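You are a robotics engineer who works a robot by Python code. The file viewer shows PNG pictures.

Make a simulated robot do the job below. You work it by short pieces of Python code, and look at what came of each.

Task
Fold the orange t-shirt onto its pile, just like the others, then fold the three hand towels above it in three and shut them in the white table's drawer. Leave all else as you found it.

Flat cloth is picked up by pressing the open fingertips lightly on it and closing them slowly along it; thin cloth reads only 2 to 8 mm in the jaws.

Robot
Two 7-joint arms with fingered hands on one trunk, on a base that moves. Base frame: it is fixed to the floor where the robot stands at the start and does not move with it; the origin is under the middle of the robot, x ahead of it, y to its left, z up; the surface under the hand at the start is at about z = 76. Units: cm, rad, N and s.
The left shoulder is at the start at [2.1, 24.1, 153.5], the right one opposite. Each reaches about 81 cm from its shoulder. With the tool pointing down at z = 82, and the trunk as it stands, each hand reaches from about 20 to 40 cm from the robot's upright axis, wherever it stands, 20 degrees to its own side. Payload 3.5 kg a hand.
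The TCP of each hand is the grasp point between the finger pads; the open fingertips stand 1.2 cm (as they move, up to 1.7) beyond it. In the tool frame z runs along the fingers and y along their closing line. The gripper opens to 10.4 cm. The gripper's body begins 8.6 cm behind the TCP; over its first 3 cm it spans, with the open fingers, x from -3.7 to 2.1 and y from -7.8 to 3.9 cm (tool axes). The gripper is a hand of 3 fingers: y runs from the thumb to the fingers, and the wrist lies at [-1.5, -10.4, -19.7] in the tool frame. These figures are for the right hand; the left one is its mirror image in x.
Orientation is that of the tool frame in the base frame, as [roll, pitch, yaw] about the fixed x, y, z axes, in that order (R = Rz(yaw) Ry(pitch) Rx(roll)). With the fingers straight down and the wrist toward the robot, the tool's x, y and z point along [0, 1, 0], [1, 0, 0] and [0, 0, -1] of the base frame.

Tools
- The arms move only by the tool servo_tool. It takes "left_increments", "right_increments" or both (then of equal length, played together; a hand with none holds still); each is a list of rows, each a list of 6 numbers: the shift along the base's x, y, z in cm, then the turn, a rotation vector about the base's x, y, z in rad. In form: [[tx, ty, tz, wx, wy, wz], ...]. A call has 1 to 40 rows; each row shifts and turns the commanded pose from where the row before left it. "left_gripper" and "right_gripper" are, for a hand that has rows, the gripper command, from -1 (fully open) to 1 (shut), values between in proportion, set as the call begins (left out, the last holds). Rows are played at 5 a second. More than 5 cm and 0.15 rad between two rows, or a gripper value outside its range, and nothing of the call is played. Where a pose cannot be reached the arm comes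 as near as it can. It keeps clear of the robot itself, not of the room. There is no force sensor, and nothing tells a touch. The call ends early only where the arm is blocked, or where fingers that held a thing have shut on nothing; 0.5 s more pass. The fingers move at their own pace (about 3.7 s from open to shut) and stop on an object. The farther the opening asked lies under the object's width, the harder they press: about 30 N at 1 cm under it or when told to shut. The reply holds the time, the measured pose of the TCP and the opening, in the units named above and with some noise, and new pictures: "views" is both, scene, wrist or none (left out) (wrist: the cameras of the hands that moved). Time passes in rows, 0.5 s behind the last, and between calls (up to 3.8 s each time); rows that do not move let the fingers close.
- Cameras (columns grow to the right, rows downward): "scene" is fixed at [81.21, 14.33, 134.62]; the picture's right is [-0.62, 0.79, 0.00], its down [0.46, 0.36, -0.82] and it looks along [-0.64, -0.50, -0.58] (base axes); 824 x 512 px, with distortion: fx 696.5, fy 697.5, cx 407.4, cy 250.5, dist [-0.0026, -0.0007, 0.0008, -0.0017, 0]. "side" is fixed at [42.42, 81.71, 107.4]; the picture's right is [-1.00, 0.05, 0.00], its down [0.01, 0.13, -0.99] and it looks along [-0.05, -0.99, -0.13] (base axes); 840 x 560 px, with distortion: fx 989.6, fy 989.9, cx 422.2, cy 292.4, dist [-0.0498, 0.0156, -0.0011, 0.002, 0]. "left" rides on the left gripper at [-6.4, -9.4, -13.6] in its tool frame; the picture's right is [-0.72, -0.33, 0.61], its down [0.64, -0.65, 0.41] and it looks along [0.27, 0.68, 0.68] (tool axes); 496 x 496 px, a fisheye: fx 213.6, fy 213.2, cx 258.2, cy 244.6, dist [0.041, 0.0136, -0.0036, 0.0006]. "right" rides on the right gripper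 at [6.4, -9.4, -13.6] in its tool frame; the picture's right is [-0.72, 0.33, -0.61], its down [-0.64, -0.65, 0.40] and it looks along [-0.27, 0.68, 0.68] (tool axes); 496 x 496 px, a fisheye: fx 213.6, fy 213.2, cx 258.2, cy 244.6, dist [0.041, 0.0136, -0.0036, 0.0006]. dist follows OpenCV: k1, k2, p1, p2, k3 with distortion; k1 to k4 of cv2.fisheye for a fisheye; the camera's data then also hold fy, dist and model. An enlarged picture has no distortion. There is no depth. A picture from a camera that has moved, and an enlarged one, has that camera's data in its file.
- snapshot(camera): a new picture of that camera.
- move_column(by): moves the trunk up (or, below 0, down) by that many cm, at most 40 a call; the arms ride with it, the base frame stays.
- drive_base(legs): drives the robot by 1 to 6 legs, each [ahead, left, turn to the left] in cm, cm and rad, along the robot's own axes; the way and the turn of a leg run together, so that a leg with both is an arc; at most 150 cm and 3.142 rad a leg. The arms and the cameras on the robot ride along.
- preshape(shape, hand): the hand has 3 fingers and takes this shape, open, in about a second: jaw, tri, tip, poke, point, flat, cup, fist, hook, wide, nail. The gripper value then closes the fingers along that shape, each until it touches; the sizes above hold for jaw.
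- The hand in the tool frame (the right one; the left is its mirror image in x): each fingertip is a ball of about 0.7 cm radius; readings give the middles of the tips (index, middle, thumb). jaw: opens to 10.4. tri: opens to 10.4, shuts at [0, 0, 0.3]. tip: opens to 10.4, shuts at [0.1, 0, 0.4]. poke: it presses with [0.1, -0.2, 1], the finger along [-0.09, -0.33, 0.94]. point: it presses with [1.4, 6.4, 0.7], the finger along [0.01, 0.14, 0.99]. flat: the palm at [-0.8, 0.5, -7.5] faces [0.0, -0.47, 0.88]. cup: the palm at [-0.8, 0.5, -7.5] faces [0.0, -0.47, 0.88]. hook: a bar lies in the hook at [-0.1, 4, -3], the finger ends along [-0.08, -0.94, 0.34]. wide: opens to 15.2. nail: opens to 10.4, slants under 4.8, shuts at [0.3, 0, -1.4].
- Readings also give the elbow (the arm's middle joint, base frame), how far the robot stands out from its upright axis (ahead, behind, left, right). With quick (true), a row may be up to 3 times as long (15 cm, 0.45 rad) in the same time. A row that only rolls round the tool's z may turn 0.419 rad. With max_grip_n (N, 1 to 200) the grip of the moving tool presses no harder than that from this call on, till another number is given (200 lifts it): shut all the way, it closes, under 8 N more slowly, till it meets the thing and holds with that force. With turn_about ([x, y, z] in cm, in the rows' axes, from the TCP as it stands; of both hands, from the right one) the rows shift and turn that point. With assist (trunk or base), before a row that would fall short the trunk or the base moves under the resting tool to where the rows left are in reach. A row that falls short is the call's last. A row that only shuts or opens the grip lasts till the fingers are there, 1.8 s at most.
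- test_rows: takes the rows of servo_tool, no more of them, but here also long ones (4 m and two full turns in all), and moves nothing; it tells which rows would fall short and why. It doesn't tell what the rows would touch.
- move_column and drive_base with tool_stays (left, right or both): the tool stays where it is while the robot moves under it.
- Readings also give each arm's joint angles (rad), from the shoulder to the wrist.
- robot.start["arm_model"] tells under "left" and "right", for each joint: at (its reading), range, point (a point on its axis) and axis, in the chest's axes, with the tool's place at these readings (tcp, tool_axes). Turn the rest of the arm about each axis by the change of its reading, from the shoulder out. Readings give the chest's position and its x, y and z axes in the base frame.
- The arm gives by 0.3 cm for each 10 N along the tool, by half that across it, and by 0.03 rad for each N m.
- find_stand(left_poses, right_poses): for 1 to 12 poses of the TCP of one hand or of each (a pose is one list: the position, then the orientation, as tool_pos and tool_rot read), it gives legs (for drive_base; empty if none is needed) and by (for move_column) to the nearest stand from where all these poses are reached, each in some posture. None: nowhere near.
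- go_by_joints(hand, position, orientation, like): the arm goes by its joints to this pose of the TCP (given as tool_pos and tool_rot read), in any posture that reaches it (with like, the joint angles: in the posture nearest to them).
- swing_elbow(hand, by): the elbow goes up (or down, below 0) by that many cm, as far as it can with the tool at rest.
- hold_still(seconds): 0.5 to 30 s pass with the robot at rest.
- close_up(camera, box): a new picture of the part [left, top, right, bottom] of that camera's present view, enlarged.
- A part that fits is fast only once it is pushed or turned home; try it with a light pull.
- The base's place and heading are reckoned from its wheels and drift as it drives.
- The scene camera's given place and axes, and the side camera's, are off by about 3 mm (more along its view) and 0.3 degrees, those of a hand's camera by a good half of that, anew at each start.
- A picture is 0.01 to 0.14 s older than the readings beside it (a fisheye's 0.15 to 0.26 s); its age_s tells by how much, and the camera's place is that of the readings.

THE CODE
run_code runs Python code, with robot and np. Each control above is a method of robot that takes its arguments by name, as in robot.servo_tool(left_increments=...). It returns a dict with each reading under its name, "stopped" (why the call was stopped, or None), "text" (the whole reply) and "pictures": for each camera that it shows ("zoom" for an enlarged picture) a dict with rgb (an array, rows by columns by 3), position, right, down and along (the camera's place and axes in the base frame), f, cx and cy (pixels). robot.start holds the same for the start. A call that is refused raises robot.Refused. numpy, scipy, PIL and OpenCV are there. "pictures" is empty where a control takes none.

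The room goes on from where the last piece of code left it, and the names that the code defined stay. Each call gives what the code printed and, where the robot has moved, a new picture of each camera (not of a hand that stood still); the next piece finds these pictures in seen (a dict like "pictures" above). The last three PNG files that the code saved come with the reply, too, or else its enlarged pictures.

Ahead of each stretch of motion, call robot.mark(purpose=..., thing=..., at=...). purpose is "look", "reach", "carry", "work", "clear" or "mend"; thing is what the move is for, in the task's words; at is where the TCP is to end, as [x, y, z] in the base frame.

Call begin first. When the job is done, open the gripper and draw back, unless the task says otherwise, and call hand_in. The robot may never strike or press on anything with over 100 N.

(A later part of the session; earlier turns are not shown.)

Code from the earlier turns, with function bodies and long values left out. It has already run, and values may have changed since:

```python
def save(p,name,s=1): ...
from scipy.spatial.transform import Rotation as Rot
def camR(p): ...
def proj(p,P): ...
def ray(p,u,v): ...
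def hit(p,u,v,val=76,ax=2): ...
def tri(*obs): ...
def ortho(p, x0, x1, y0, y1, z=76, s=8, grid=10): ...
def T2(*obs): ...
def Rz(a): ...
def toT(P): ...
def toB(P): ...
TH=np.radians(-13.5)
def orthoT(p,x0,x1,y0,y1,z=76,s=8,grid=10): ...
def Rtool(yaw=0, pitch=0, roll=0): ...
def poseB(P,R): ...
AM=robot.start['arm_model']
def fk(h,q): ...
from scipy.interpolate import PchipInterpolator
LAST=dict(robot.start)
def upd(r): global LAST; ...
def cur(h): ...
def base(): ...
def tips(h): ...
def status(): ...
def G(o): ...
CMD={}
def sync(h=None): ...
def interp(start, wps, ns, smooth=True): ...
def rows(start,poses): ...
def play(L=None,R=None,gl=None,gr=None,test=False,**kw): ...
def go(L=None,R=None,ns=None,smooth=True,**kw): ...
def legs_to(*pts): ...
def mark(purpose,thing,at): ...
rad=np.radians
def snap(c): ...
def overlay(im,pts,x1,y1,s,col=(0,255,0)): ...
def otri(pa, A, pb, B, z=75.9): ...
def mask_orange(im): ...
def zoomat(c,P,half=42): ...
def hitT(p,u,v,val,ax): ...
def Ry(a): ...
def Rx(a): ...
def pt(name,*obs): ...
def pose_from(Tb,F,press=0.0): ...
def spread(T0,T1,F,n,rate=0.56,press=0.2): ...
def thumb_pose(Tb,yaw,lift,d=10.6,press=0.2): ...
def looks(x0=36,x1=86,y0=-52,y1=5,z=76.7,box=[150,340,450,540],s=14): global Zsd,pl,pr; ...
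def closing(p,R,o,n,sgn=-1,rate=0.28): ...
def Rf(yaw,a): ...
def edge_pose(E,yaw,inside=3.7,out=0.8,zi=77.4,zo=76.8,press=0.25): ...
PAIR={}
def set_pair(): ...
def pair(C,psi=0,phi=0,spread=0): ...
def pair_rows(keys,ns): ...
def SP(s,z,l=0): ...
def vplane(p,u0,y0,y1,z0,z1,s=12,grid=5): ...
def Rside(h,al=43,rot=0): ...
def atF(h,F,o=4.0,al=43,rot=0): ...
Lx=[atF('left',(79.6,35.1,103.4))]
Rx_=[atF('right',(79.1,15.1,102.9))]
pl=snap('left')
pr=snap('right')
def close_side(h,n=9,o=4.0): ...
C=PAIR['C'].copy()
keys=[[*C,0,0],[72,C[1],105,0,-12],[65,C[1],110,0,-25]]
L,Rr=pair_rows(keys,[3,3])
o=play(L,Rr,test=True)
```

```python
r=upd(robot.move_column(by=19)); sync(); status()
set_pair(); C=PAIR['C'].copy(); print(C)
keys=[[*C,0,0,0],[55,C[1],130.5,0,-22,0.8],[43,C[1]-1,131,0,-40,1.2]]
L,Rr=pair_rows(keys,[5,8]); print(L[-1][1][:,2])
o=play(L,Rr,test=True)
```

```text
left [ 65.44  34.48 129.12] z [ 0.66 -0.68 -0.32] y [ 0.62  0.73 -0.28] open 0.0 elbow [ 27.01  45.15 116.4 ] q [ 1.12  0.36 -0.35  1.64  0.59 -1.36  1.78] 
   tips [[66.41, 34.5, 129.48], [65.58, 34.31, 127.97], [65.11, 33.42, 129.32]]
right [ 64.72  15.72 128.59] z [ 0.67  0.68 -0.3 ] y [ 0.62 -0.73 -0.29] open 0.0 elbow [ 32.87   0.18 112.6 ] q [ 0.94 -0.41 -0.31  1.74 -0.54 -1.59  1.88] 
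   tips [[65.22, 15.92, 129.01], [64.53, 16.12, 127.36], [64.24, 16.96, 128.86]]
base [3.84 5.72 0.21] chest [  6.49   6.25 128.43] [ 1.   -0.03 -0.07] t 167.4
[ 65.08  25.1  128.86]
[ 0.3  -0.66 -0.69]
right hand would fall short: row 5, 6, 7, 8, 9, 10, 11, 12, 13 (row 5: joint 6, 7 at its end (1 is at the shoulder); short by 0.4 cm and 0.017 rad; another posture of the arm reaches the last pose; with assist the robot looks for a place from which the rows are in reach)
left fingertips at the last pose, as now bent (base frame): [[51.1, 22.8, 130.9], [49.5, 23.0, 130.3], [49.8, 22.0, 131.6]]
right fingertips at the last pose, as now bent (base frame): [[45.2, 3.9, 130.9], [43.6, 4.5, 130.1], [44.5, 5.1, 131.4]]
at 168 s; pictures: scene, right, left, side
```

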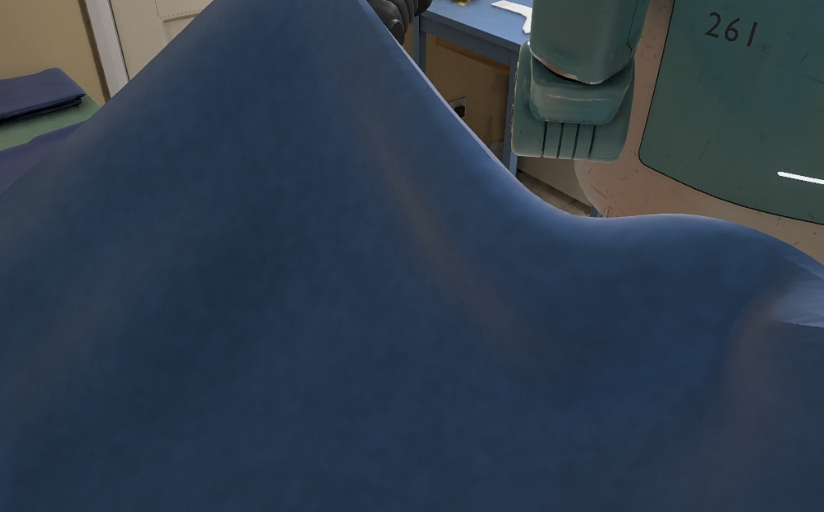

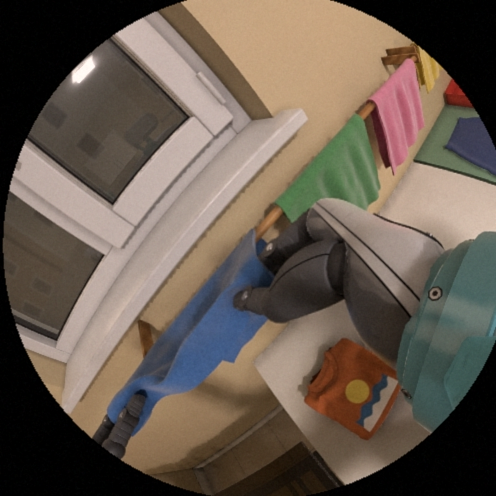

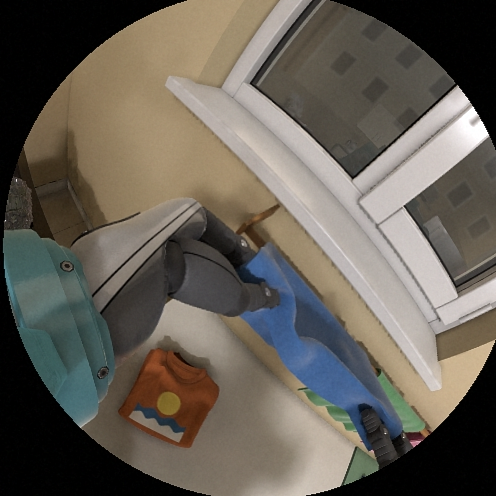

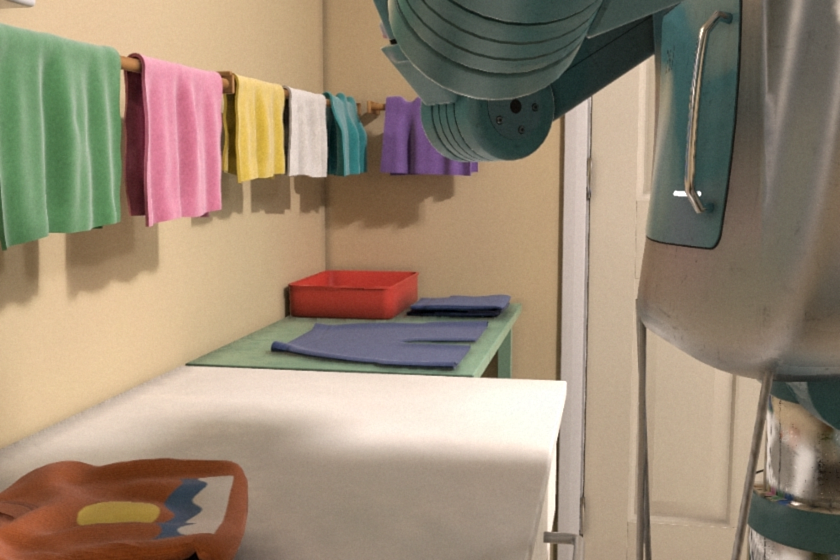

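```python
from scipy.optimize import least_squares
def chest(): return toT(LAST['chest position']), Rz(-TH)@np.array(LAST['chest axes']).T
def chest_at(u,v,head,dz):
    # dz: column travel from the start (negative = down)
    ang=np.interp(-dz,[0,9,25,33,44,55,63],[.003,.012,.07,.129,.235,.36,.46]); fw=np.interp(-dz,[0,9,25,33,44,55,63],[.1,.5,2.7,4.6,8.4,12.6,15.8])
    R=Rz(head)@Ry(ang); return np.array([u+fw*np.cos(head),v+fw*np.sin(head),153.46+dz]),R
def ik_family(h,P,R,ch=None,q0=None):
    c,Rc=ch if ch is not None else chest(); p=Rc.T@(np.array(P)-c); Rt=Rc.T@R
    sg=1 if h=='left' else -1
    S=np.array([2,24.05*sg,0]); W=p+Rt@np.array([1.5*sg,-10.4,-19.7]); d=np.linalg.norm(W-S)
    if d>57.9: return d,[]
    a=(W-S)/d; dn=np.array([0,0,-1.]); dn-=a*(a@dn); dn/=np.linalg.norm(dn); out=np.cross(a,dn)*(1 if np.cross(a,dn)[1]*sg>0 else -1)
    l1,l2=30.3,28.0; x=(l1*l1-l2*l2+d*d)/(2*d); rr=np.sqrt(max(l1*l1-x*x,1e-6))
    q=np.array(q0 if q0 is not None else LAST[h+'_joint angles'],float); res=[]
    lo,hi=np.array(AM[h]['range']).T
    for sw in range(120,-21,-20):
        E=S+a*x+rr*(np.cos(rad(sw))*dn+np.sin(rad(sw))*out)
        def fn(q):
            t,Rr_,pts=fk(h,q); return np.concatenate([t-p,20*Rot.from_matrix(Rr_@Rt.T).as_rotvec(),0.2*(pts[3]-E)])
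        s=least_squares(fn,q,max_nfev=60); q=s.x
        res.append((sw,q.copy(),c+Rc@E,float(np.min(np.minimum(q-lo,hi-q))),s.cost))
    return d,res
def show(h,P,R,ch=None):
    d,res=ik_family(h,P,R,ch); print(h,np.array(P),'d %.1f'%d)
    for sw,q,E,m,cst in res: print('   ',sw,q,E.round(0),'margin %.2f'%m, '' if cst<.5 else 'BAD')
show('right',*Rr[-1]); show('left',*L[-1]); show('right',*CMD['right'])
```

```text
right [ 42.45  14.13 130.8 ] d 37.4
    120 [ 2.38  0.34 -1.57  1.95  1.85 -1.53  3.4 ] [ 36. -20. 148.] margin -0.40 
    100 [ 2.09  0.3  -1.26  1.95  1.67 -1.82  3.45] [ 40. -18. 142.] margin -0.45 
    80 [ 1.84  0.18 -0.99  1.95  1.49 -2.12  3.46] [ 43. -14. 136.] margin -0.45 
    60 [ 1.62  0.   -0.76  1.95  1.26 -2.41  3.38] [ 43.  -9. 130.] margin -0.41 
    40 [ 1.45 -0.22 -0.57  1.95  0.86 -2.68  3.12] [ 40.  -3. 125.] margin -0.67 
    20 [ 1.31 -0.47 -0.4   1.95  0.02 -2.81  2.41] [ 36.   3. 122.] margin -0.80 
    0 [ 1.21 -0.73 -0.25  1.95 -0.84 -2.69  1.69] [ 30.   8. 121.] margin -0.68 
    -20 [ 1.13 -1.   -0.09  1.95 -1.25 -2.43  1.42] [ 23.  11. 123.] margin -0.60 
left [ 43.55  34.07 131.2 ] d 38.1
    120 [ 2.92  0.78 -2.45  1.92  2.21 -1.12  2.08] [  8.  51. 149.] margin 0.05 
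    100 [ 2.58  0.95 -1.98  1.92  1.97 -1.37  2.24] [ 11.  55. 144.] margin 0.38 
    80 [ 2.1   0.97 -1.37  1.92  1.78 -1.65  2.32] [ 15.  57. 137.] margin 0.35 
    60 [ 1.7   0.85 -0.83  1.92  1.6  -1.95  2.36] [ 20.  55. 131.] margin 0.06 
    40 [ 1.48  0.63 -0.47  1.92  1.4  -2.24  2.34] [ 25.  52. 127.] margin -0.23 
    20 [ 1.38  0.37 -0.2   1.92  1.12 -2.52  2.2 ] [ 29.  46. 123.] margin -0.51 
    0 [ 1.35  0.1   0.02  1.92  0.57 -2.74  1.8 ] [ 32.  39. 122.] margin -0.74 
    -20 [ 1.39 -0.18  0.24  1.92 -0.37 -2.78  1.  ] [ 33.  32. 123.] margin -0.77 
right [ 64.72  15.72 128.59] d 41.8
    120 [ 2.15  0.29 -1.92  1.74  0.84 -1.32  3.37] [ 41. -17. 142.] margin -0.37 
    100 [ 1.89  0.34 -1.6   1.74  0.66 -1.51  3.17] [ 43. -18. 135.] margin -0.16 
    80 [ 1.62  0.3  -1.28  1.74  0.44 -1.65  2.93] [ 44. -17. 128.] margin 0.07 
    60 [ 1.38  0.19 -0.99  1.74  0.2  -1.74  2.67] [ 43. -14. 122.] margin 0.27 
    40 [ 1.18  0.02 -0.73  1.74 -0.07 -1.76  2.39] [ 41. -10. 117.] margin 0.25 
    20 [ 1.03 -0.19 -0.5   1.74 -0.32 -1.7   2.11] [ 37.  -5. 114.] margin 0.22 
    0 [ 0.93 -0.42 -0.3   1.74 -0.56 -1.58  1.86] [ 33.   1. 113.] margin -0.02 
    -20 [ 0.87 -0.67 -0.09  1.74 -0.76 -1.42  1.65] [ 28.   6. 114.] margin -0.27
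at 168 s; pictures: none, as the robot has not moved
```

```python
def rng(h,P,R,ch):
    d,res=ik_family(h,P,R,ch,q0=[1.8,.5,-1.5,1.8,.6,-1.3,2.0]); ok=[(sw,round(m,2)) for sw,q,E,m,c in res if m>0.03 and c<.5]
    return 'd%.0f '%d+' '.join('%d:%.1f'%o for o in ok)
for dz in (-12,-25,-38):
    ch=chest_at(4,-6,0,dz); print('trunk',dz)
    for (u,z) in [(46,124),(60,104),(73,90),(60,78.5),(46,78.5)]:
        print('  ',(u,z),' | '.join('r%d '%ro+rng('right',(u,-16,z),Rside('right',43,ro),ch) for ro in (25,50,75)))
```

```text
trunk -12
   (46, 124) r25 d23  | r50 d26 60:0.1 | r75 d33 120:0.0 100:0.0 80:0.1 60:0.1
   (60, 104) r25 d45 40:0.3 20:0.6 0:0.4 -20:0.1 | r50 d45 80:0.1 60:0.4 40:0.7 20:0.6 0:0.3 -20:0.1 | r75 d50 120:0.4 100:0.5 80:0.6 60:0.7 40:0.5 20:0.4 0:0.3 -20:0.1
   (73, 90) r25 d64  | r50 d63  | r75 d67 
   (60, 78.5) r25 d65  | r50 d61  | r75 d63 
   (46, 78.5) r25 d59  | r50 d54 40:0.1 20:0.4 0:0.4 -20:0.2 | r75 d54 100:0.1 80:0.3 60:0.6 40:0.6 20:0.5 0:0.3 -20:0.2
trunk -25
   (46, 124) r25 d19  | r50 d26  | r75 d35 120:0.2 100:0.1 80:0.1
   (60, 104) r25 d36 60:0.2 40:0.5 20:0.5 0:0.3 -20:0.1 | r50 d38 80:0.2 60:0.4 40:0.5 20:0.4 0:0.3 | r75 d45 120:0.4 100:0.4 80:0.5 60:0.4 40:0.2 20:0.0
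   (73, 90) r25 d54 40:0.3 20:0.5 0:0.3 -20:0.1 | r50 d55 120:0.2 100:0.4 80:0.5 60:0.6 40:0.5 20:0.4 0:0.3 -20:0.1 | r75 d61 
   (60, 78.5) r25 d53 0:0.3 -20:0.2 | r50 d51 60:0.3 40:0.6 20:0.5 0:0.3 -20:0.1 | r75 d54 120:0.4 100:0.5 80:0.6 60:0.7 40:0.6 20:0.5 0:0.3 -20:0.1
   (46, 78.5) r25 d46 0:0.0 -20:0.3 | r50 d42 60:0.1 40:0.4 20:0.7 0:0.5 -20:0.2 | r75 d43 80:0.2 60:0.4 40:0.7 20:0.6 0:0.4 -20:0.1
trunk -38
   (46, 124) r25 d23  | r50 d32  | r75 d40 120:0.2 100:0.1
   (60, 104) r25 d29 80:0.1 60:0.2 40:0.2 20:0.2 0:0.2 | r50 d34 80:0.2 60:0.2 40:0.0 | r75 d43 120:0.4 100:0.3 80:0.3 60:0.1
   (73, 90) r25 d45 60:0.3 40:0.7 20:0.5 0:0.3 -20:0.1 | r50 d47 120:0.0 100:0.2 80:0.4 60:0.6 40:0.7 20:0.5 0:0.3 -20:0.1 | r75 d55 120:0.5 100:0.7 80:0.7 60:0.6 40:0.4 20:0.3 0:0.3 -20:0.1
   (60, 78.5) r25 d41 40:0.3 20:0.6 0:0.4 -20:0.1 | r50 d40 80:0.1 60:0.4 40:0.7 20:0.6 0:0.3 -20:0.1 | r75 d45 120:0.1 100:0.2 80:0.4 60:0.6 40:0.4 20:0.3 0:0.2 -20:0.1
   (46, 78.5) r25 d33 40:0.1 20:0.4 0:0.4 -20:0.3 | r50 d29 60:0.1 40:0.2 20:0.2 0:0.2 -20:0.1 | r75 d32 60:0.3 40:0.2 20:0.1 0:0.1 -20:0.1
at 168 s; pictures: none, as the robot has not moved
```

```python
for ur,dz in ((-2,-35),(2,-33)):
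    ch=chest_at(ur,-10,0,dz); print('stand',ur,dz)
    for (u,z,ro) in [(58,119,35),(50,108,55),(40,97,75),(31,88,100),(36,87,125),(40,84,135)]:
        print('  ',(u,z,ro),rng('right',(u,-20,z),Rside('right',43,ro),ch))
mark('carry','blue hand towel',(40,0,85))
r=upd(robot.drive_base(legs=legs_to((-19,5.7,rad(12))))); sync(); status()
```

```text
stand -2 -35
   (58, 119, 35) d37 100:0.1 80:0.3 60:0.3 40:0.1 20:0.1 0:0.0
   (50, 108, 55) d33 80:0.1 60:0.1
   (40, 97, 75) d29 60:0.1
   (31, 88, 100) d30 60:0.1
   (36, 87, 125) d44 120:0.4 100:0.4 80:0.3
   (40, 84, 135) d53 120:0.4 100:0.3 80:0.1
stand 2 -33
   (58, 119, 35) d34 80:0.2 60:0.2 40:0.1
   (50, 108, 55) d29 80:0.0 60:0.1
   (40, 97, 75) d26 60:0.1
   (31, 88, 100) d28 
   (36, 87, 125) d42 120:0.3 100:0.4 80:0.3 60:0.1
   (40, 84, 135) d50 
left [ 43.26  34.37 129.22] z [ 0.66 -0.68 -0.32] y [ 0.62  0.73 -0.28] open 0.0 elbow [  4.79  45.17 116.5 ] q [ 1.12  0.36 -0.35  1.64  0.59 -1.36  1.78] 
   tips [[44.24, 34.38, 129.58], [43.41, 34.2, 128.07], [42.93, 33.31, 129.42]]
right [ 42.47  15.62 128.73] z [ 0.67  0.68 -0.3 ] y [ 0.61 -0.73 -0.3 ] open 0.0 elbow [ 12.09  -1.51 112.9 ] q [ 0.97 -0.33 -0.38  1.74 -0.47 -1.65  1.96] 
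   tips [[42.98, 15.82, 129.15], [42.28, 16.01, 127.5], [42.0, 16.86, 129.0]]
base [-18.68   5.94   0.2 ] chest [-15.74   6.28 128.46] [ 1.   -0.03 -0.07] t 172.3
at 173 s; pictures: scene, right, left, side
```

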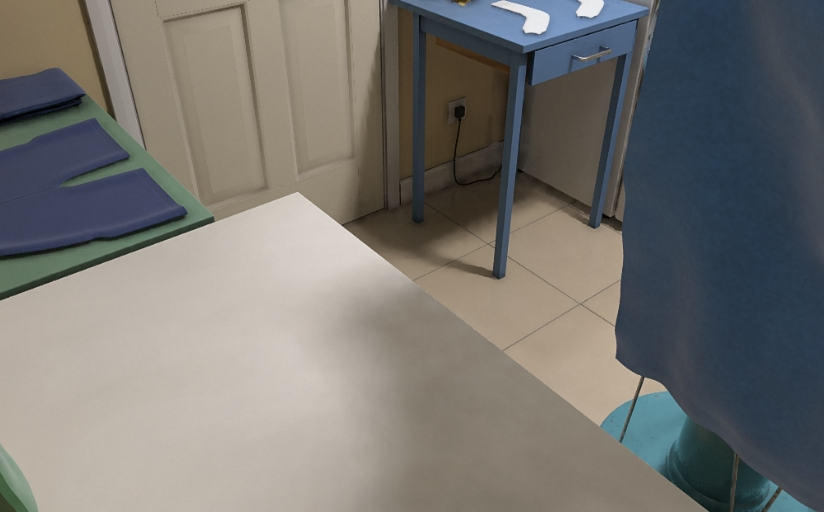

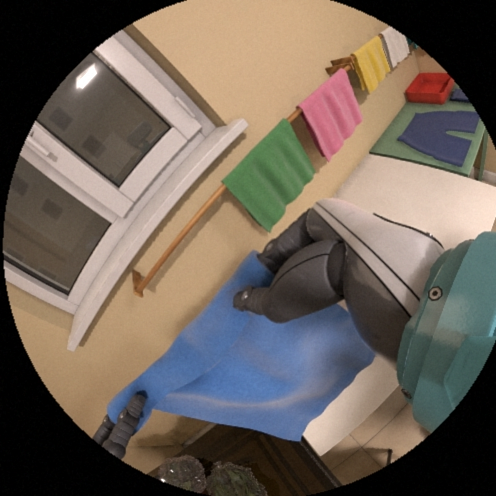

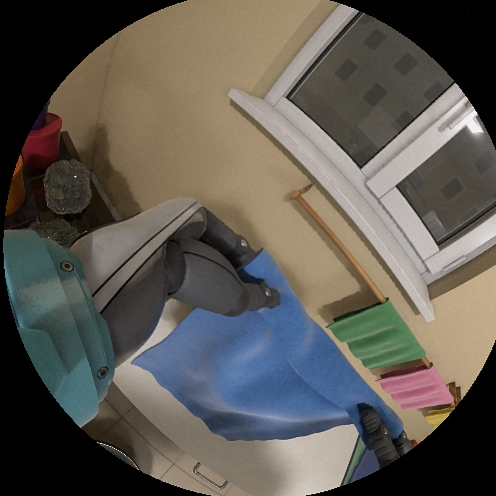

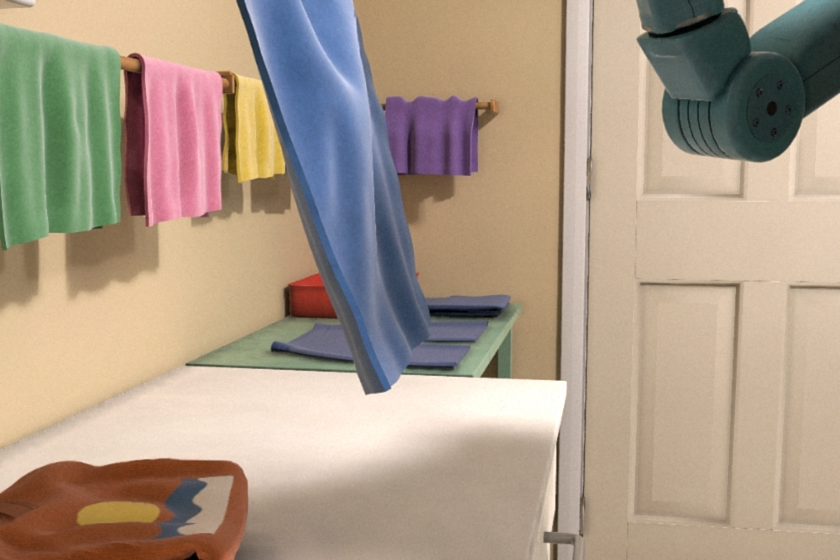

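```python
for ur,dz in ((-2,-25),(2,-25),(2,-18)):
    ch=chest_at(ur,-10,0,dz); print('stand',ur,dz)
    for (u,z,ro) in [(58,119,35),(50,108,50),(40,97,65),(31,88,85),(36,87,110),(40,84,125)]:
        print('  ',(u,z,ro),rng('right',(u,-20,z),Rside('right',43,ro),ch))
save(snap('side'),'a.png')
```

```text
stand -2 -25
   (58, 119, 35) d38 80:0.2 60:0.5 40:0.4 20:0.3 0:0.2
   (50, 108, 50) d34 80:0.1 60:0.4 40:0.3 20:0.2 0:0.2
   (40, 97, 65) d31 60:0.2 40:0.2 20:0.1 0:0.1 -20:0.1
   (31, 88, 85) d32 60:0.2 40:0.2 20:0.1 0:0.0 -20:0.1
   (36, 87, 110) d45 120:0.3 100:0.4 80:0.4 60:0.3 40:0.1
   (40, 84, 125) d55 120:0.4 100:0.5 80:0.3 60:0.2 40:0.1
stand 2 -25
   (58, 119, 35) d34 80:0.1 60:0.4 40:0.3 20:0.2 0:0.2
   (50, 108, 50) d30 60:0.2 40:0.2 20:0.1 0:0.1
   (40, 97, 65) d27 60:0.1 40:0.1 20:0.1 0:0.1 -20:0.1
   (31, 88, 85) d29 60:0.1 40:0.2 20:0.1 0:0.0 -20:0.1
   (36, 87, 110) d42 120:0.3 100:0.3 80:0.3 60:0.3 40:0.0
   (40, 84, 125) d52 120:0.4 100:0.6 80:0.4 60:0.2
stand 2 -18
   (58, 119, 35) d35 80:0.1 60:0.4 40:0.5 20:0.5 0:0.3
   (50, 108, 50) d33 60:0.3 40:0.4 20:0.4 0:0.3 -20:0.1
   (40, 97, 65) d32 60:0.2 40:0.3 20:0.3 0:0.3 -20:0.1
   (31, 88, 85) d35 60:0.2 40:0.5 20:0.4 0:0.3 -20:0.2
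   (36, 87, 110) d46 120:0.3 100:0.4 80:0.5 60:0.4 40:0.2 20:0.1
   (40, 84, 125) d57 120:0.4 100:0.6 80:0.5 60:0.3 40:0.2 20:0.2 0:0.1 -20:0.1
at 178 s; pictures: a.png
```

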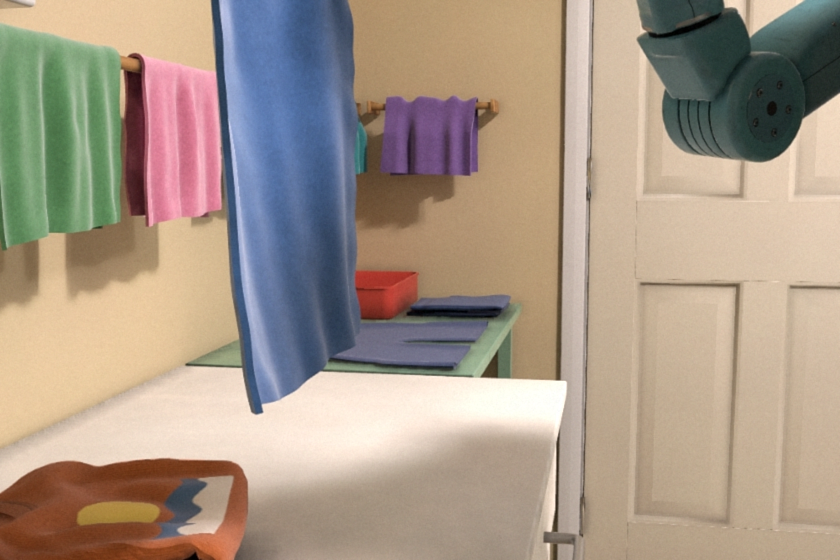

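```python
r=upd(robot.drive_base(legs=legs_to((-2,-10,0)))); sync(); status()
def side_pair(u,vc,z,ro,half,al=43):
    return (np.array([u,vc+half,z]),Rside('left',al,ro)),(np.array([u,vc-half,z]),Rside('right',al,ro))
def side_rows(keys,ns,vc):
    # keys: (u,z,rot,half); the first segment starts from where the hands are
    K=np.array(keys,float); P0=side_pair(K[0,0],vc,*K[0,1:])
    L=interp(CMD['left'],[P0[0]],[ns[0]]); R=interp(CMD['right'],[P0[1]],[ns[0]])
    if len(K)>1:
        t=np.concatenate([[0],np.cumsum(ns[1:])]); tt=np.arange(1,t[-1]+1)
        V=PchipInterpolator(t,K)(tt) if len(t)>2 else np.stack([np.interp(tt,t,K[:,i]) for i in range(4)],1)
        for v in V:
            a,b=side_pair(v[0],vc,*v[1:]); L.append(a); R.append(b)
    return L,R
print(np.linalg.norm(CMD['left'][0]-CMD['right'][0])/2)
keys=[(56,119,35,10),(50,108,50,10),(40,97,65,10),(31,88,85,10),(36,87,110,10),(40,84,125,10)]
L,Rr=side_rows(keys,[6,5,5,5,5,4],-10)
o=play(L,Rr,test=True)
```

```text
left [ 64.11   5.94 129.25] z [ 0.51 -0.8  -0.32] y [ 0.75  0.59 -0.28] open 0.0 elbow [ 28.75  24.18 116.5 ] q [ 1.12  0.36 -0.35  1.64  0.59 -1.36  1.78] 
   tips [[65.07, 5.76, 129.61], [64.0, 5.75, 127.9], [63.58, 4.97, 129.45]]
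right [ 59.56 -12.27 128.77] z [ 0.79  0.53 -0.3 ] y [ 0.45 -0.84 -0.3 ] open 0.0 elbow [ 26.49 -22.95 112.9 ] q [ 0.97 -0.33 -0.37  1.74 -0.47 -1.65  1.96] 
   tips [[60.1, -12.17, 129.19], [59.45, -11.84, 127.54], [59.29, -11.1, 128.86]]
base [-1.75 -9.71  0.  ] chest [  0.66  -9.68 128.46] [ 0.97 -0.23 -0.07] t 184.1
9.386990998184668
every row is in reach
left fingertips at the last pose, as now bent (base frame): [[39.0, -9.3, 83.0], [37.5, -9.2, 84.2], [38.8, -10.3, 84.3]]
right fingertips at the last pose, as now bent (base frame): [[34.5, -28.6, 83.3], [33.1, -28.1, 84.4], [34.7, -27.7, 84.5]]
at 185 s; pictures: scene, right, left, side
```

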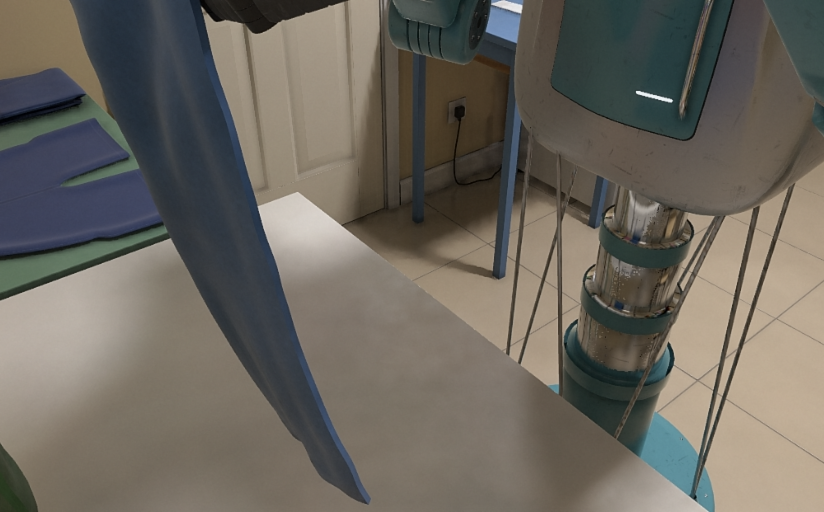

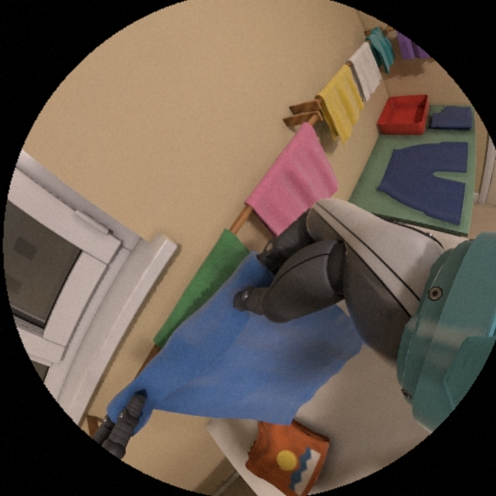

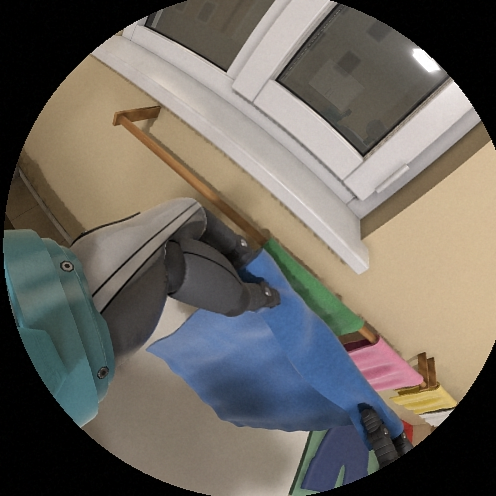

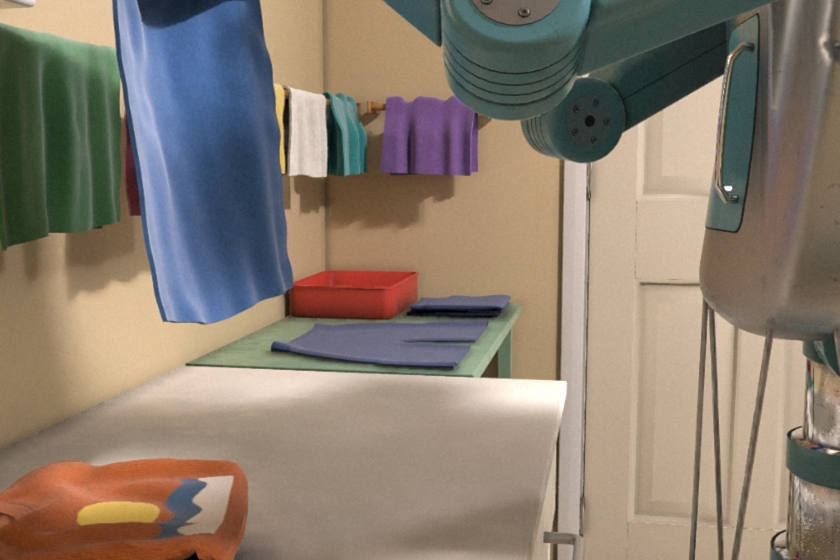

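```python
L,Rr=side_rows([(57,117,35,9.9)],[9],-10)
r=play(L,Rr); status()
r=upd(robot.hold_still(seconds=1.5))
ps=snap('scene');pd=snap('side');pl=snap('left');pr=snap('right')
save(ps,'a.png');save(pd,'b.png');save(np.hstack([pl['rgb'],pr['rgb']]),'c.png',1.4)
```

```text
left [ 56.98  -0.09 116.92] z [ 0.6  -0.68 -0.42] y [ 0.56  0.73 -0.39] open 0.0 elbow [ 24.89  20.99 108.9 ] q [ 0.84  0.27 -0.53  1.97  0.22 -1.61  2.17] 
   tips [[57.99, 0.05, 117.06], [56.67, -0.32, 115.61], [56.66, -0.92, 117.1]]
right [ 57.06 -19.86 116.93] z [ 0.6   0.68 -0.42] y [ 0.56 -0.73 -0.39] open 0.0 elbow [ 24.73 -40.03 108.4 ] q [ 0.82  0.26 -0.49  1.98  0.2  -1.61  2.13] 
   tips [[57.61, -19.68, 117.29], [56.66, -19.48, 115.75], [56.58, -18.77, 117.1]]
base [-1.73 -9.72  0.  ] chest [  0.7   -9.73 128.47] [ 0.97 -0.23 -0.07] t 192.7
at 196 s; pictures: scene, right, left, side, a.png, b.png, c.png
```

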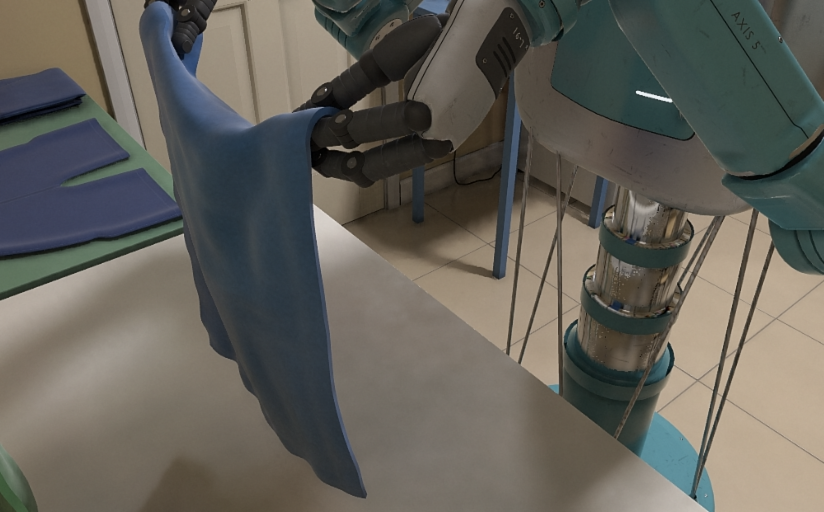

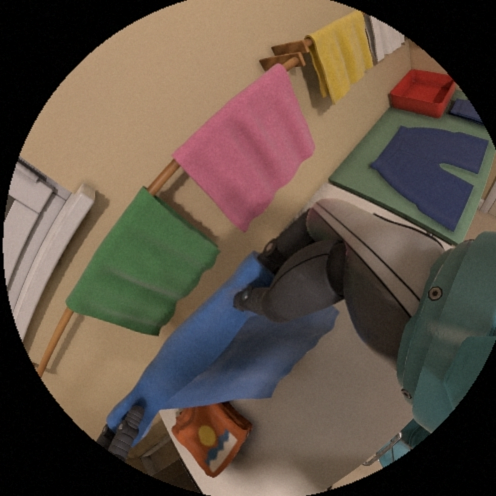

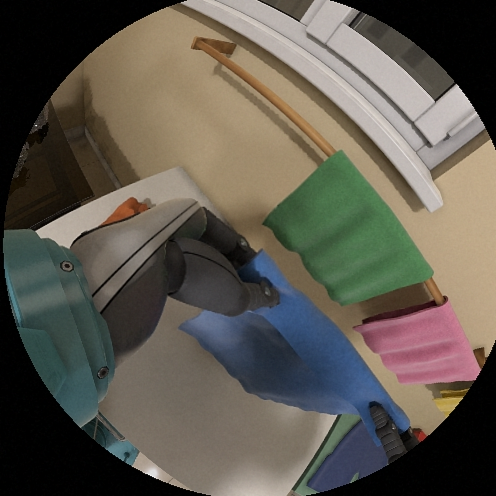

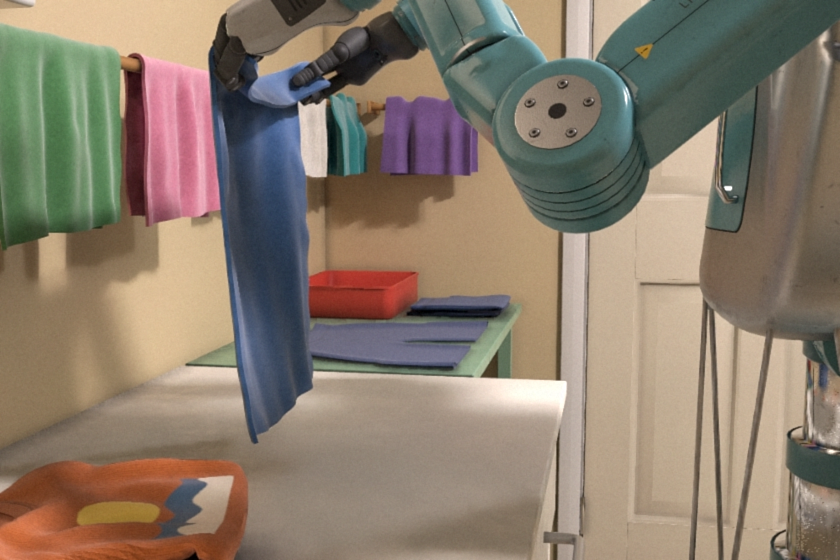

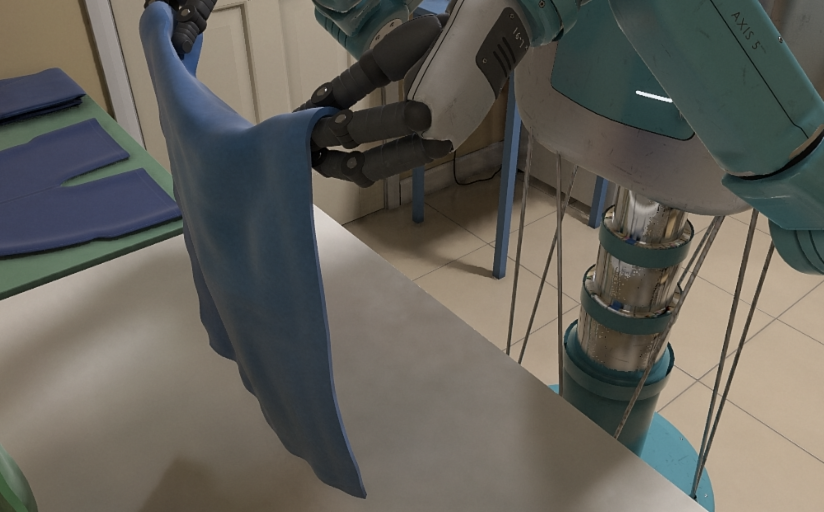

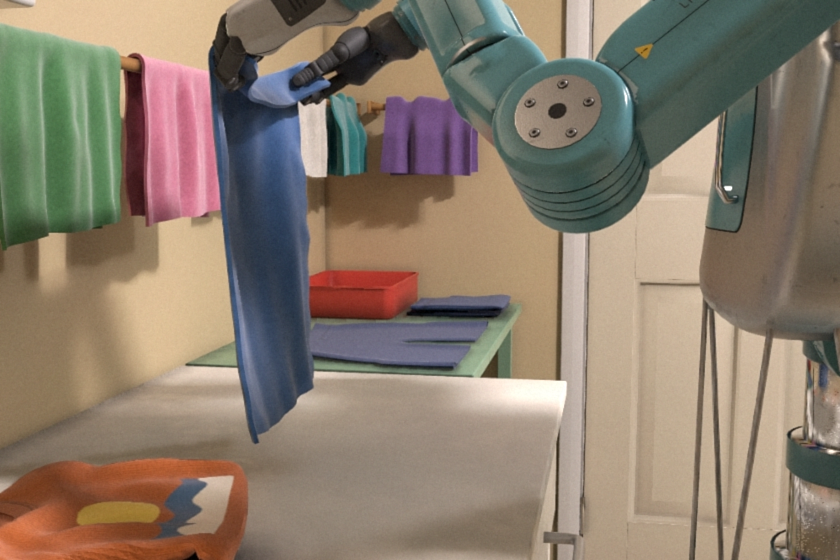

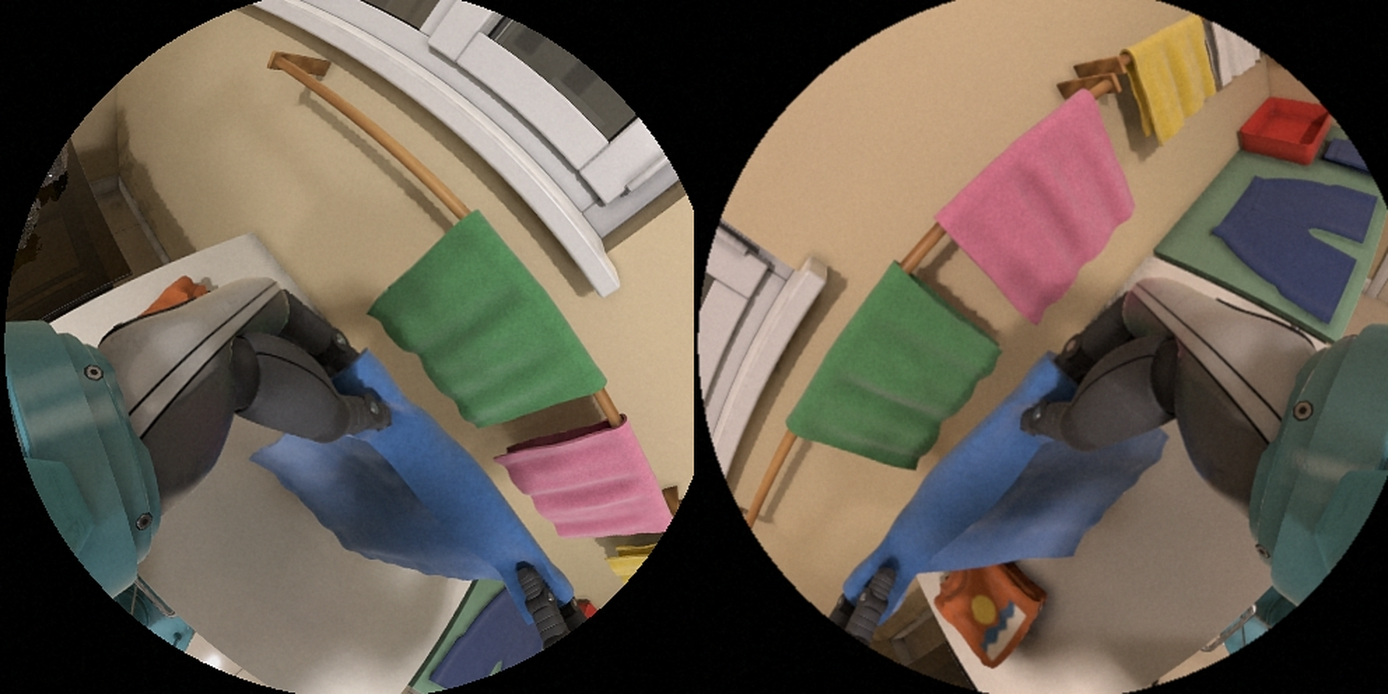

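```python
status()
```

```text
left [ 56.98  -0.1  116.94] z [ 0.6  -0.68 -0.42] y [ 0.56  0.73 -0.39] open 0.0 elbow [ 24.89  20.99 108.9 ] q [ 0.84  0.27 -0.53  1.97  0.22 -1.61  2.17] 
   tips [[58.0, 0.05, 117.08], [56.67, -0.33, 115.63], [56.66, -0.93, 117.13]]
right [ 57.07 -19.86 116.94] z [ 0.6   0.68 -0.42] y [ 0.56 -0.73 -0.39] open 0.0 elbow [ 24.73 -40.03 108.4 ] q [ 0.82  0.26 -0.49  1.98  0.2  -1.61  2.13] 
   tips [[57.62, -19.68, 117.3], [56.67, -19.48, 115.76], [56.59, -18.77, 117.11]]
base [-1.73 -9.72  0.  ] chest [  0.7   -9.74 128.47] [ 0.97 -0.23 -0.07] t 194.6
at 196 s; pictures: none, as the robot has not moved
```

```python
ps=snap('scene'); pd=snap('side'); save(ps,'a.png'); save(pd,'b.png'); save(snap('left'),'c.png')
```

```text
at 196 s; pictures: a.png, b.png, c.png
```

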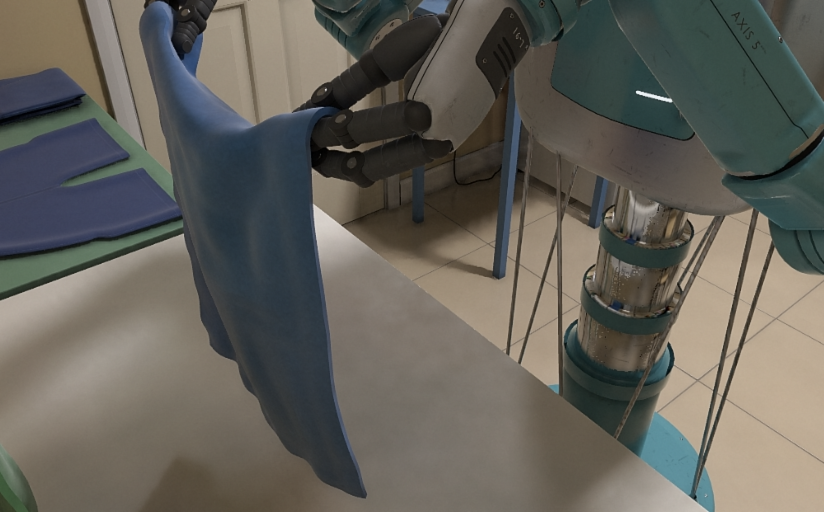

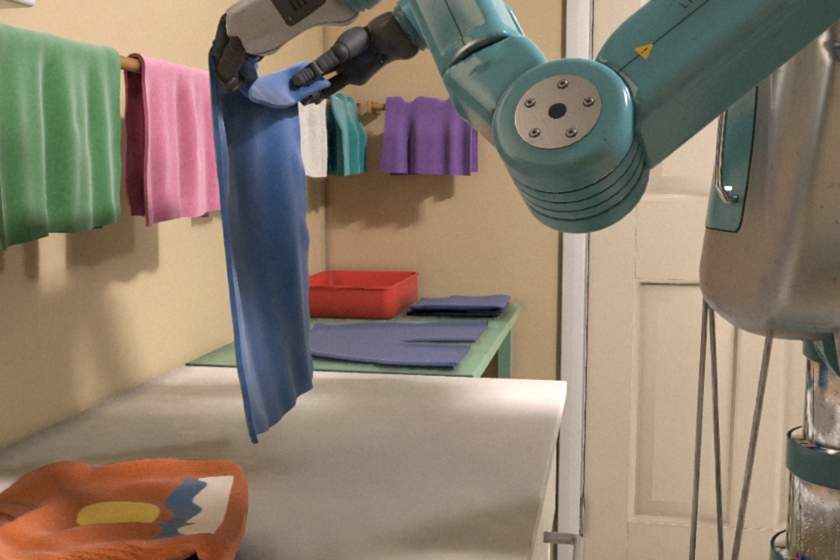

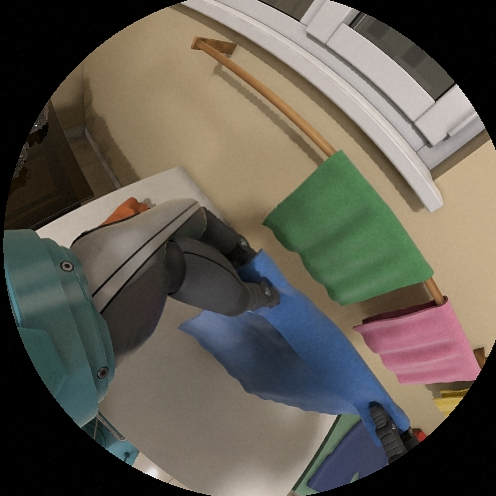

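```python
A=pt('tail L',(ps,366,497,1),(pd,255,443,1))
B=pt('tail R',(ps,212,347,1),(pd,313,385,1))
save(robot.close_up(camera='side',box=[170,0,430,170])['pictures']['zoom'],'a.png')
save(robot.close_up(camera='scene',box=[120,0,460,220])['pictures']['zoom'],'b.png')
save(snap('right'),'c.png')
```

```text
tail L [54.94  0.94 80.88] [0.05, 0.05]
tail R [ 57.06 -25.64  80.69] [0.07, 0.07]
at 196 s; pictures: a.png, b.png, c.png
```

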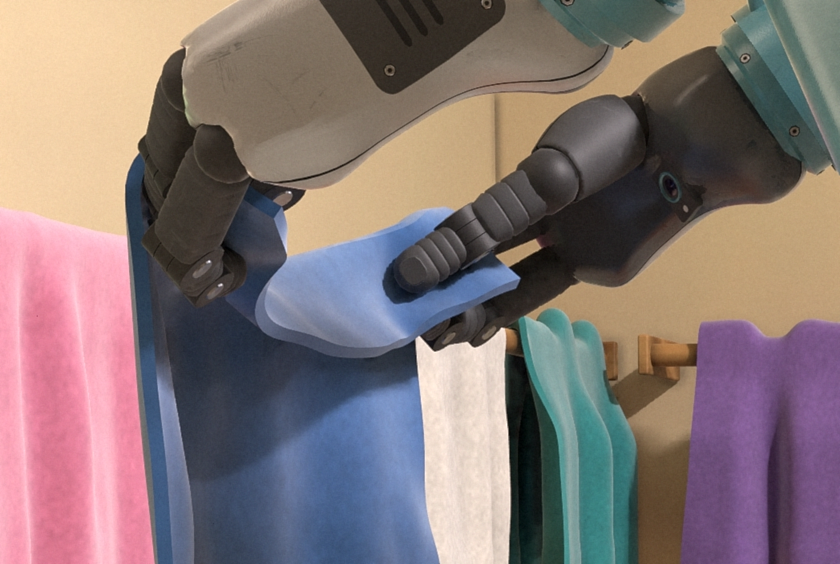

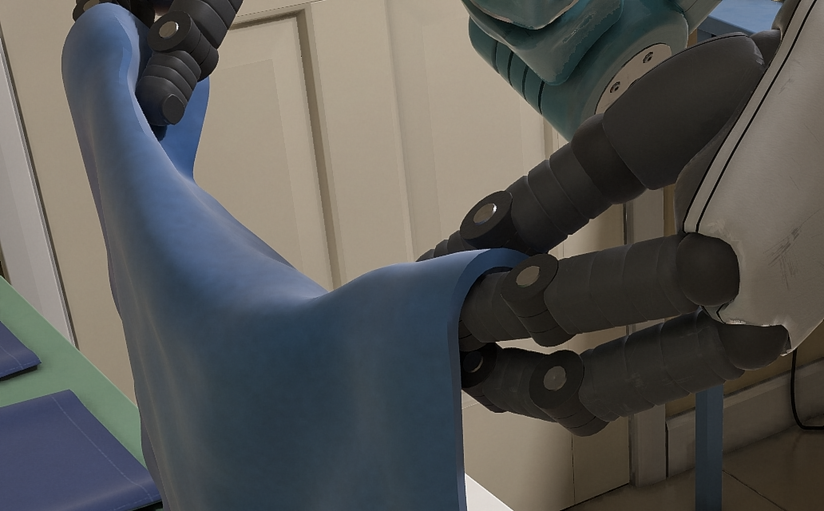

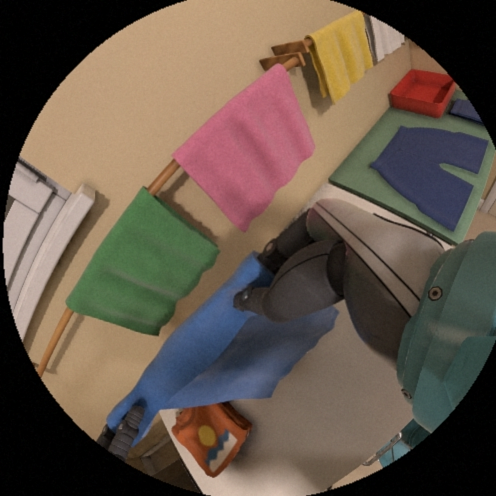

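```python
pl=snap('left');pr=snap('right')
print(hitT(pl,180,327,80.9,2),hitT(pr,337,309,80.7,2))
for P in [cur('left')[0],cur('right')[0]]:
    print(proj(ps,toB(P)),proj(pd,toB(P)))
for dz in (-33,):
  ch=chest_at(-1.7,-9.7,0,dz)
  for k in [(61,113,35,10),(45,100,60,10),(28,85.5,85,10),(34,85,110,10),(40,80,125,10),(44,79,130,10),(41,79,145,10)]:
    a,b=side_pair(k[0],-10,*k[1:])
    d,res=ik_family('left',a[0],a[1],ch)
    best=max(res,key=lambda r:r[3]) if res else None
    print(k,round(d,1),None if best is None else (best[0],best[1].round(2),round(best[3],2)))
```

```text
[55.56  1.3  80.9 ] [ 58.42 -24.75  80.7 ]
[306.55 126.  ] [229.72  64.66]
[168.78  38.58] [293.46  82.09]
(61, 113, 35, 10) 38.8 (60, array([ 1.29,  0.52, -0.91,  1.89,  0.54, -1.5 ,  2.51]), 0.5)
(45, 100, 60, 10) 29.4 (60, array([ 1.03,  0.62, -0.92,  2.29,  0.76, -1.82,  2.77]), 0.19)
(28, 85.5, 85, 10) 25.3 (60, array([ 0.67,  0.72, -1.12,  2.44,  0.77, -1.77,  2.97]), 0.03)
(34, 85, 110, 10) 38.9 (120, array([ 1.82,  0.52, -2.24,  1.88,  1.93, -0.98,  2.69]), 0.31)
(40, 80, 125, 10) 51.8 (100, array([ 1.39,  0.37, -1.81,  1.15,  1.95, -1.5 ,  2.32]), 0.51)
(44, 79, 130, 10) 57.6 (120, array([ 1.4 ,  0.06, -2.13,  0.5 ,  2.31, -1.64,  1.95]), 0.36)
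(41, 79, 145, 10) 60.3 None
at 196 s; pictures: none, as the robot has not moved
```

```python
mark('carry','blue hand towel',(45,-9,99))
upd(robot.move_column(by=-8,tool_stays='both')); sync()
L,R=side_rows([(61.5,115.5,38,10.1),(60.5,112,42,10.1),(55.5,108,48,10.1),(45,98.5,62,10.1)],[4,3,4,7],-9)
play(L,R,test=True)
```

```text
every row is in reach
left fingertips at the last pose, as now bent (base frame): [[45.0, -9.5, 98.1], [43.2, -9.4, 97.4], [43.7, -10.3, 98.7]]
right fingertips at the last pose, as now bent (base frame): [[40.0, -29.1, 98.5], [38.5, -28.5, 97.6], [39.2, -27.9, 98.9]]
at 199 s; pictures: scene, side
```

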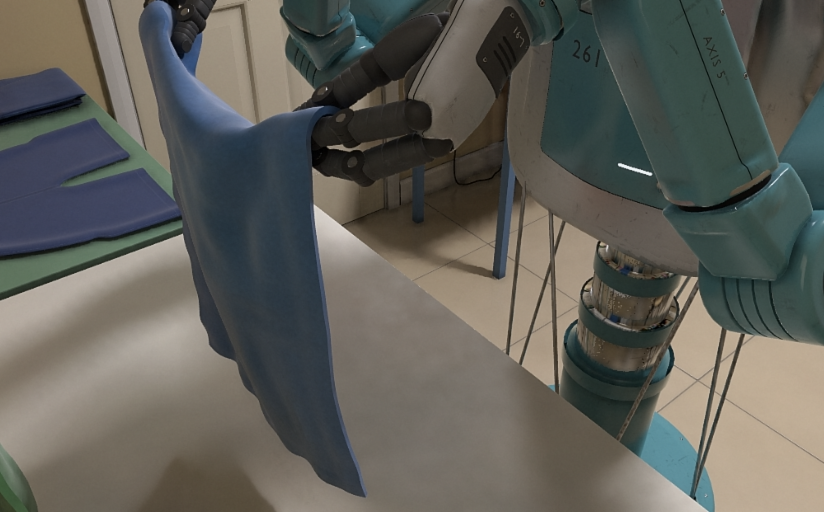

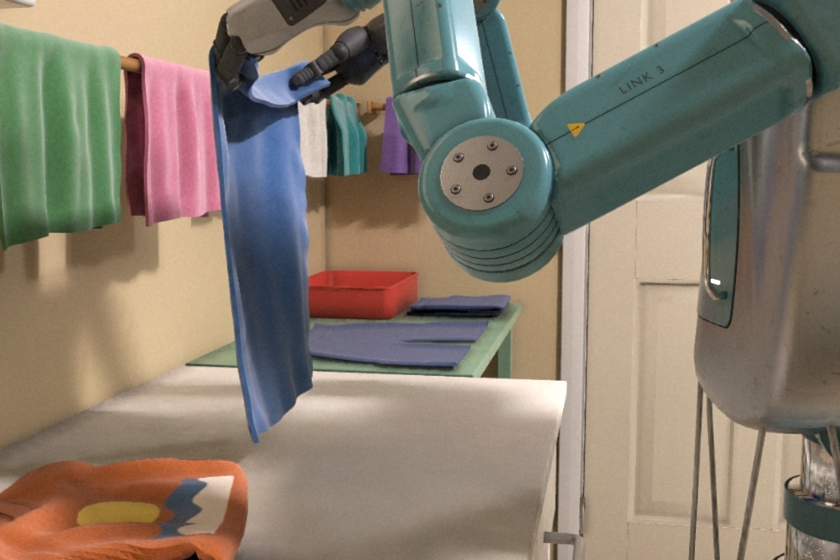

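```python
play(L,R); status()
pl=snap('left');pr=snap('right')
save(orthoT(pl,30,80,-35,15,z=76.5,s=14,grid=5),'a.png'); save(orthoT(pr,30,80,-35,15,z=76.5,s=14,grid=5),'b.png')
```

```text
left [45.01  1.09 98.36] z [ 0.34 -0.68 -0.65] y [ 0.32  0.74 -0.6 ] open 0.0 elbow [23.21 26.24 99.5 ] q [ 0.78  0.46 -0.65  2.25  0.59 -1.96  2.5 ] 
   tips [[45.88, 1.18, 98.08], [44.09, 0.88, 97.38], [44.82, 0.26, 98.66]]
right [ 44.95 -19.04  98.45] z [ 0.34  0.68 -0.65] y [ 0.32 -0.73 -0.6 ] open 0.0 elbow [ 23.62 -44.    98.9 ] q [ 0.77  0.41 -0.65  2.25  0.55 -1.99  2.49] 
   tips [[45.65, -18.79, 98.5], [44.05, -18.67, 97.58], [44.59, -17.96, 98.82]]
base [-1.73 -9.72  0.  ] chest [  2.69  -9.75 120.49] [ 0.96 -0.23 -0.13] t 207.5
at 209 s; pictures: scene, right, left, side, a.png, b.png
```

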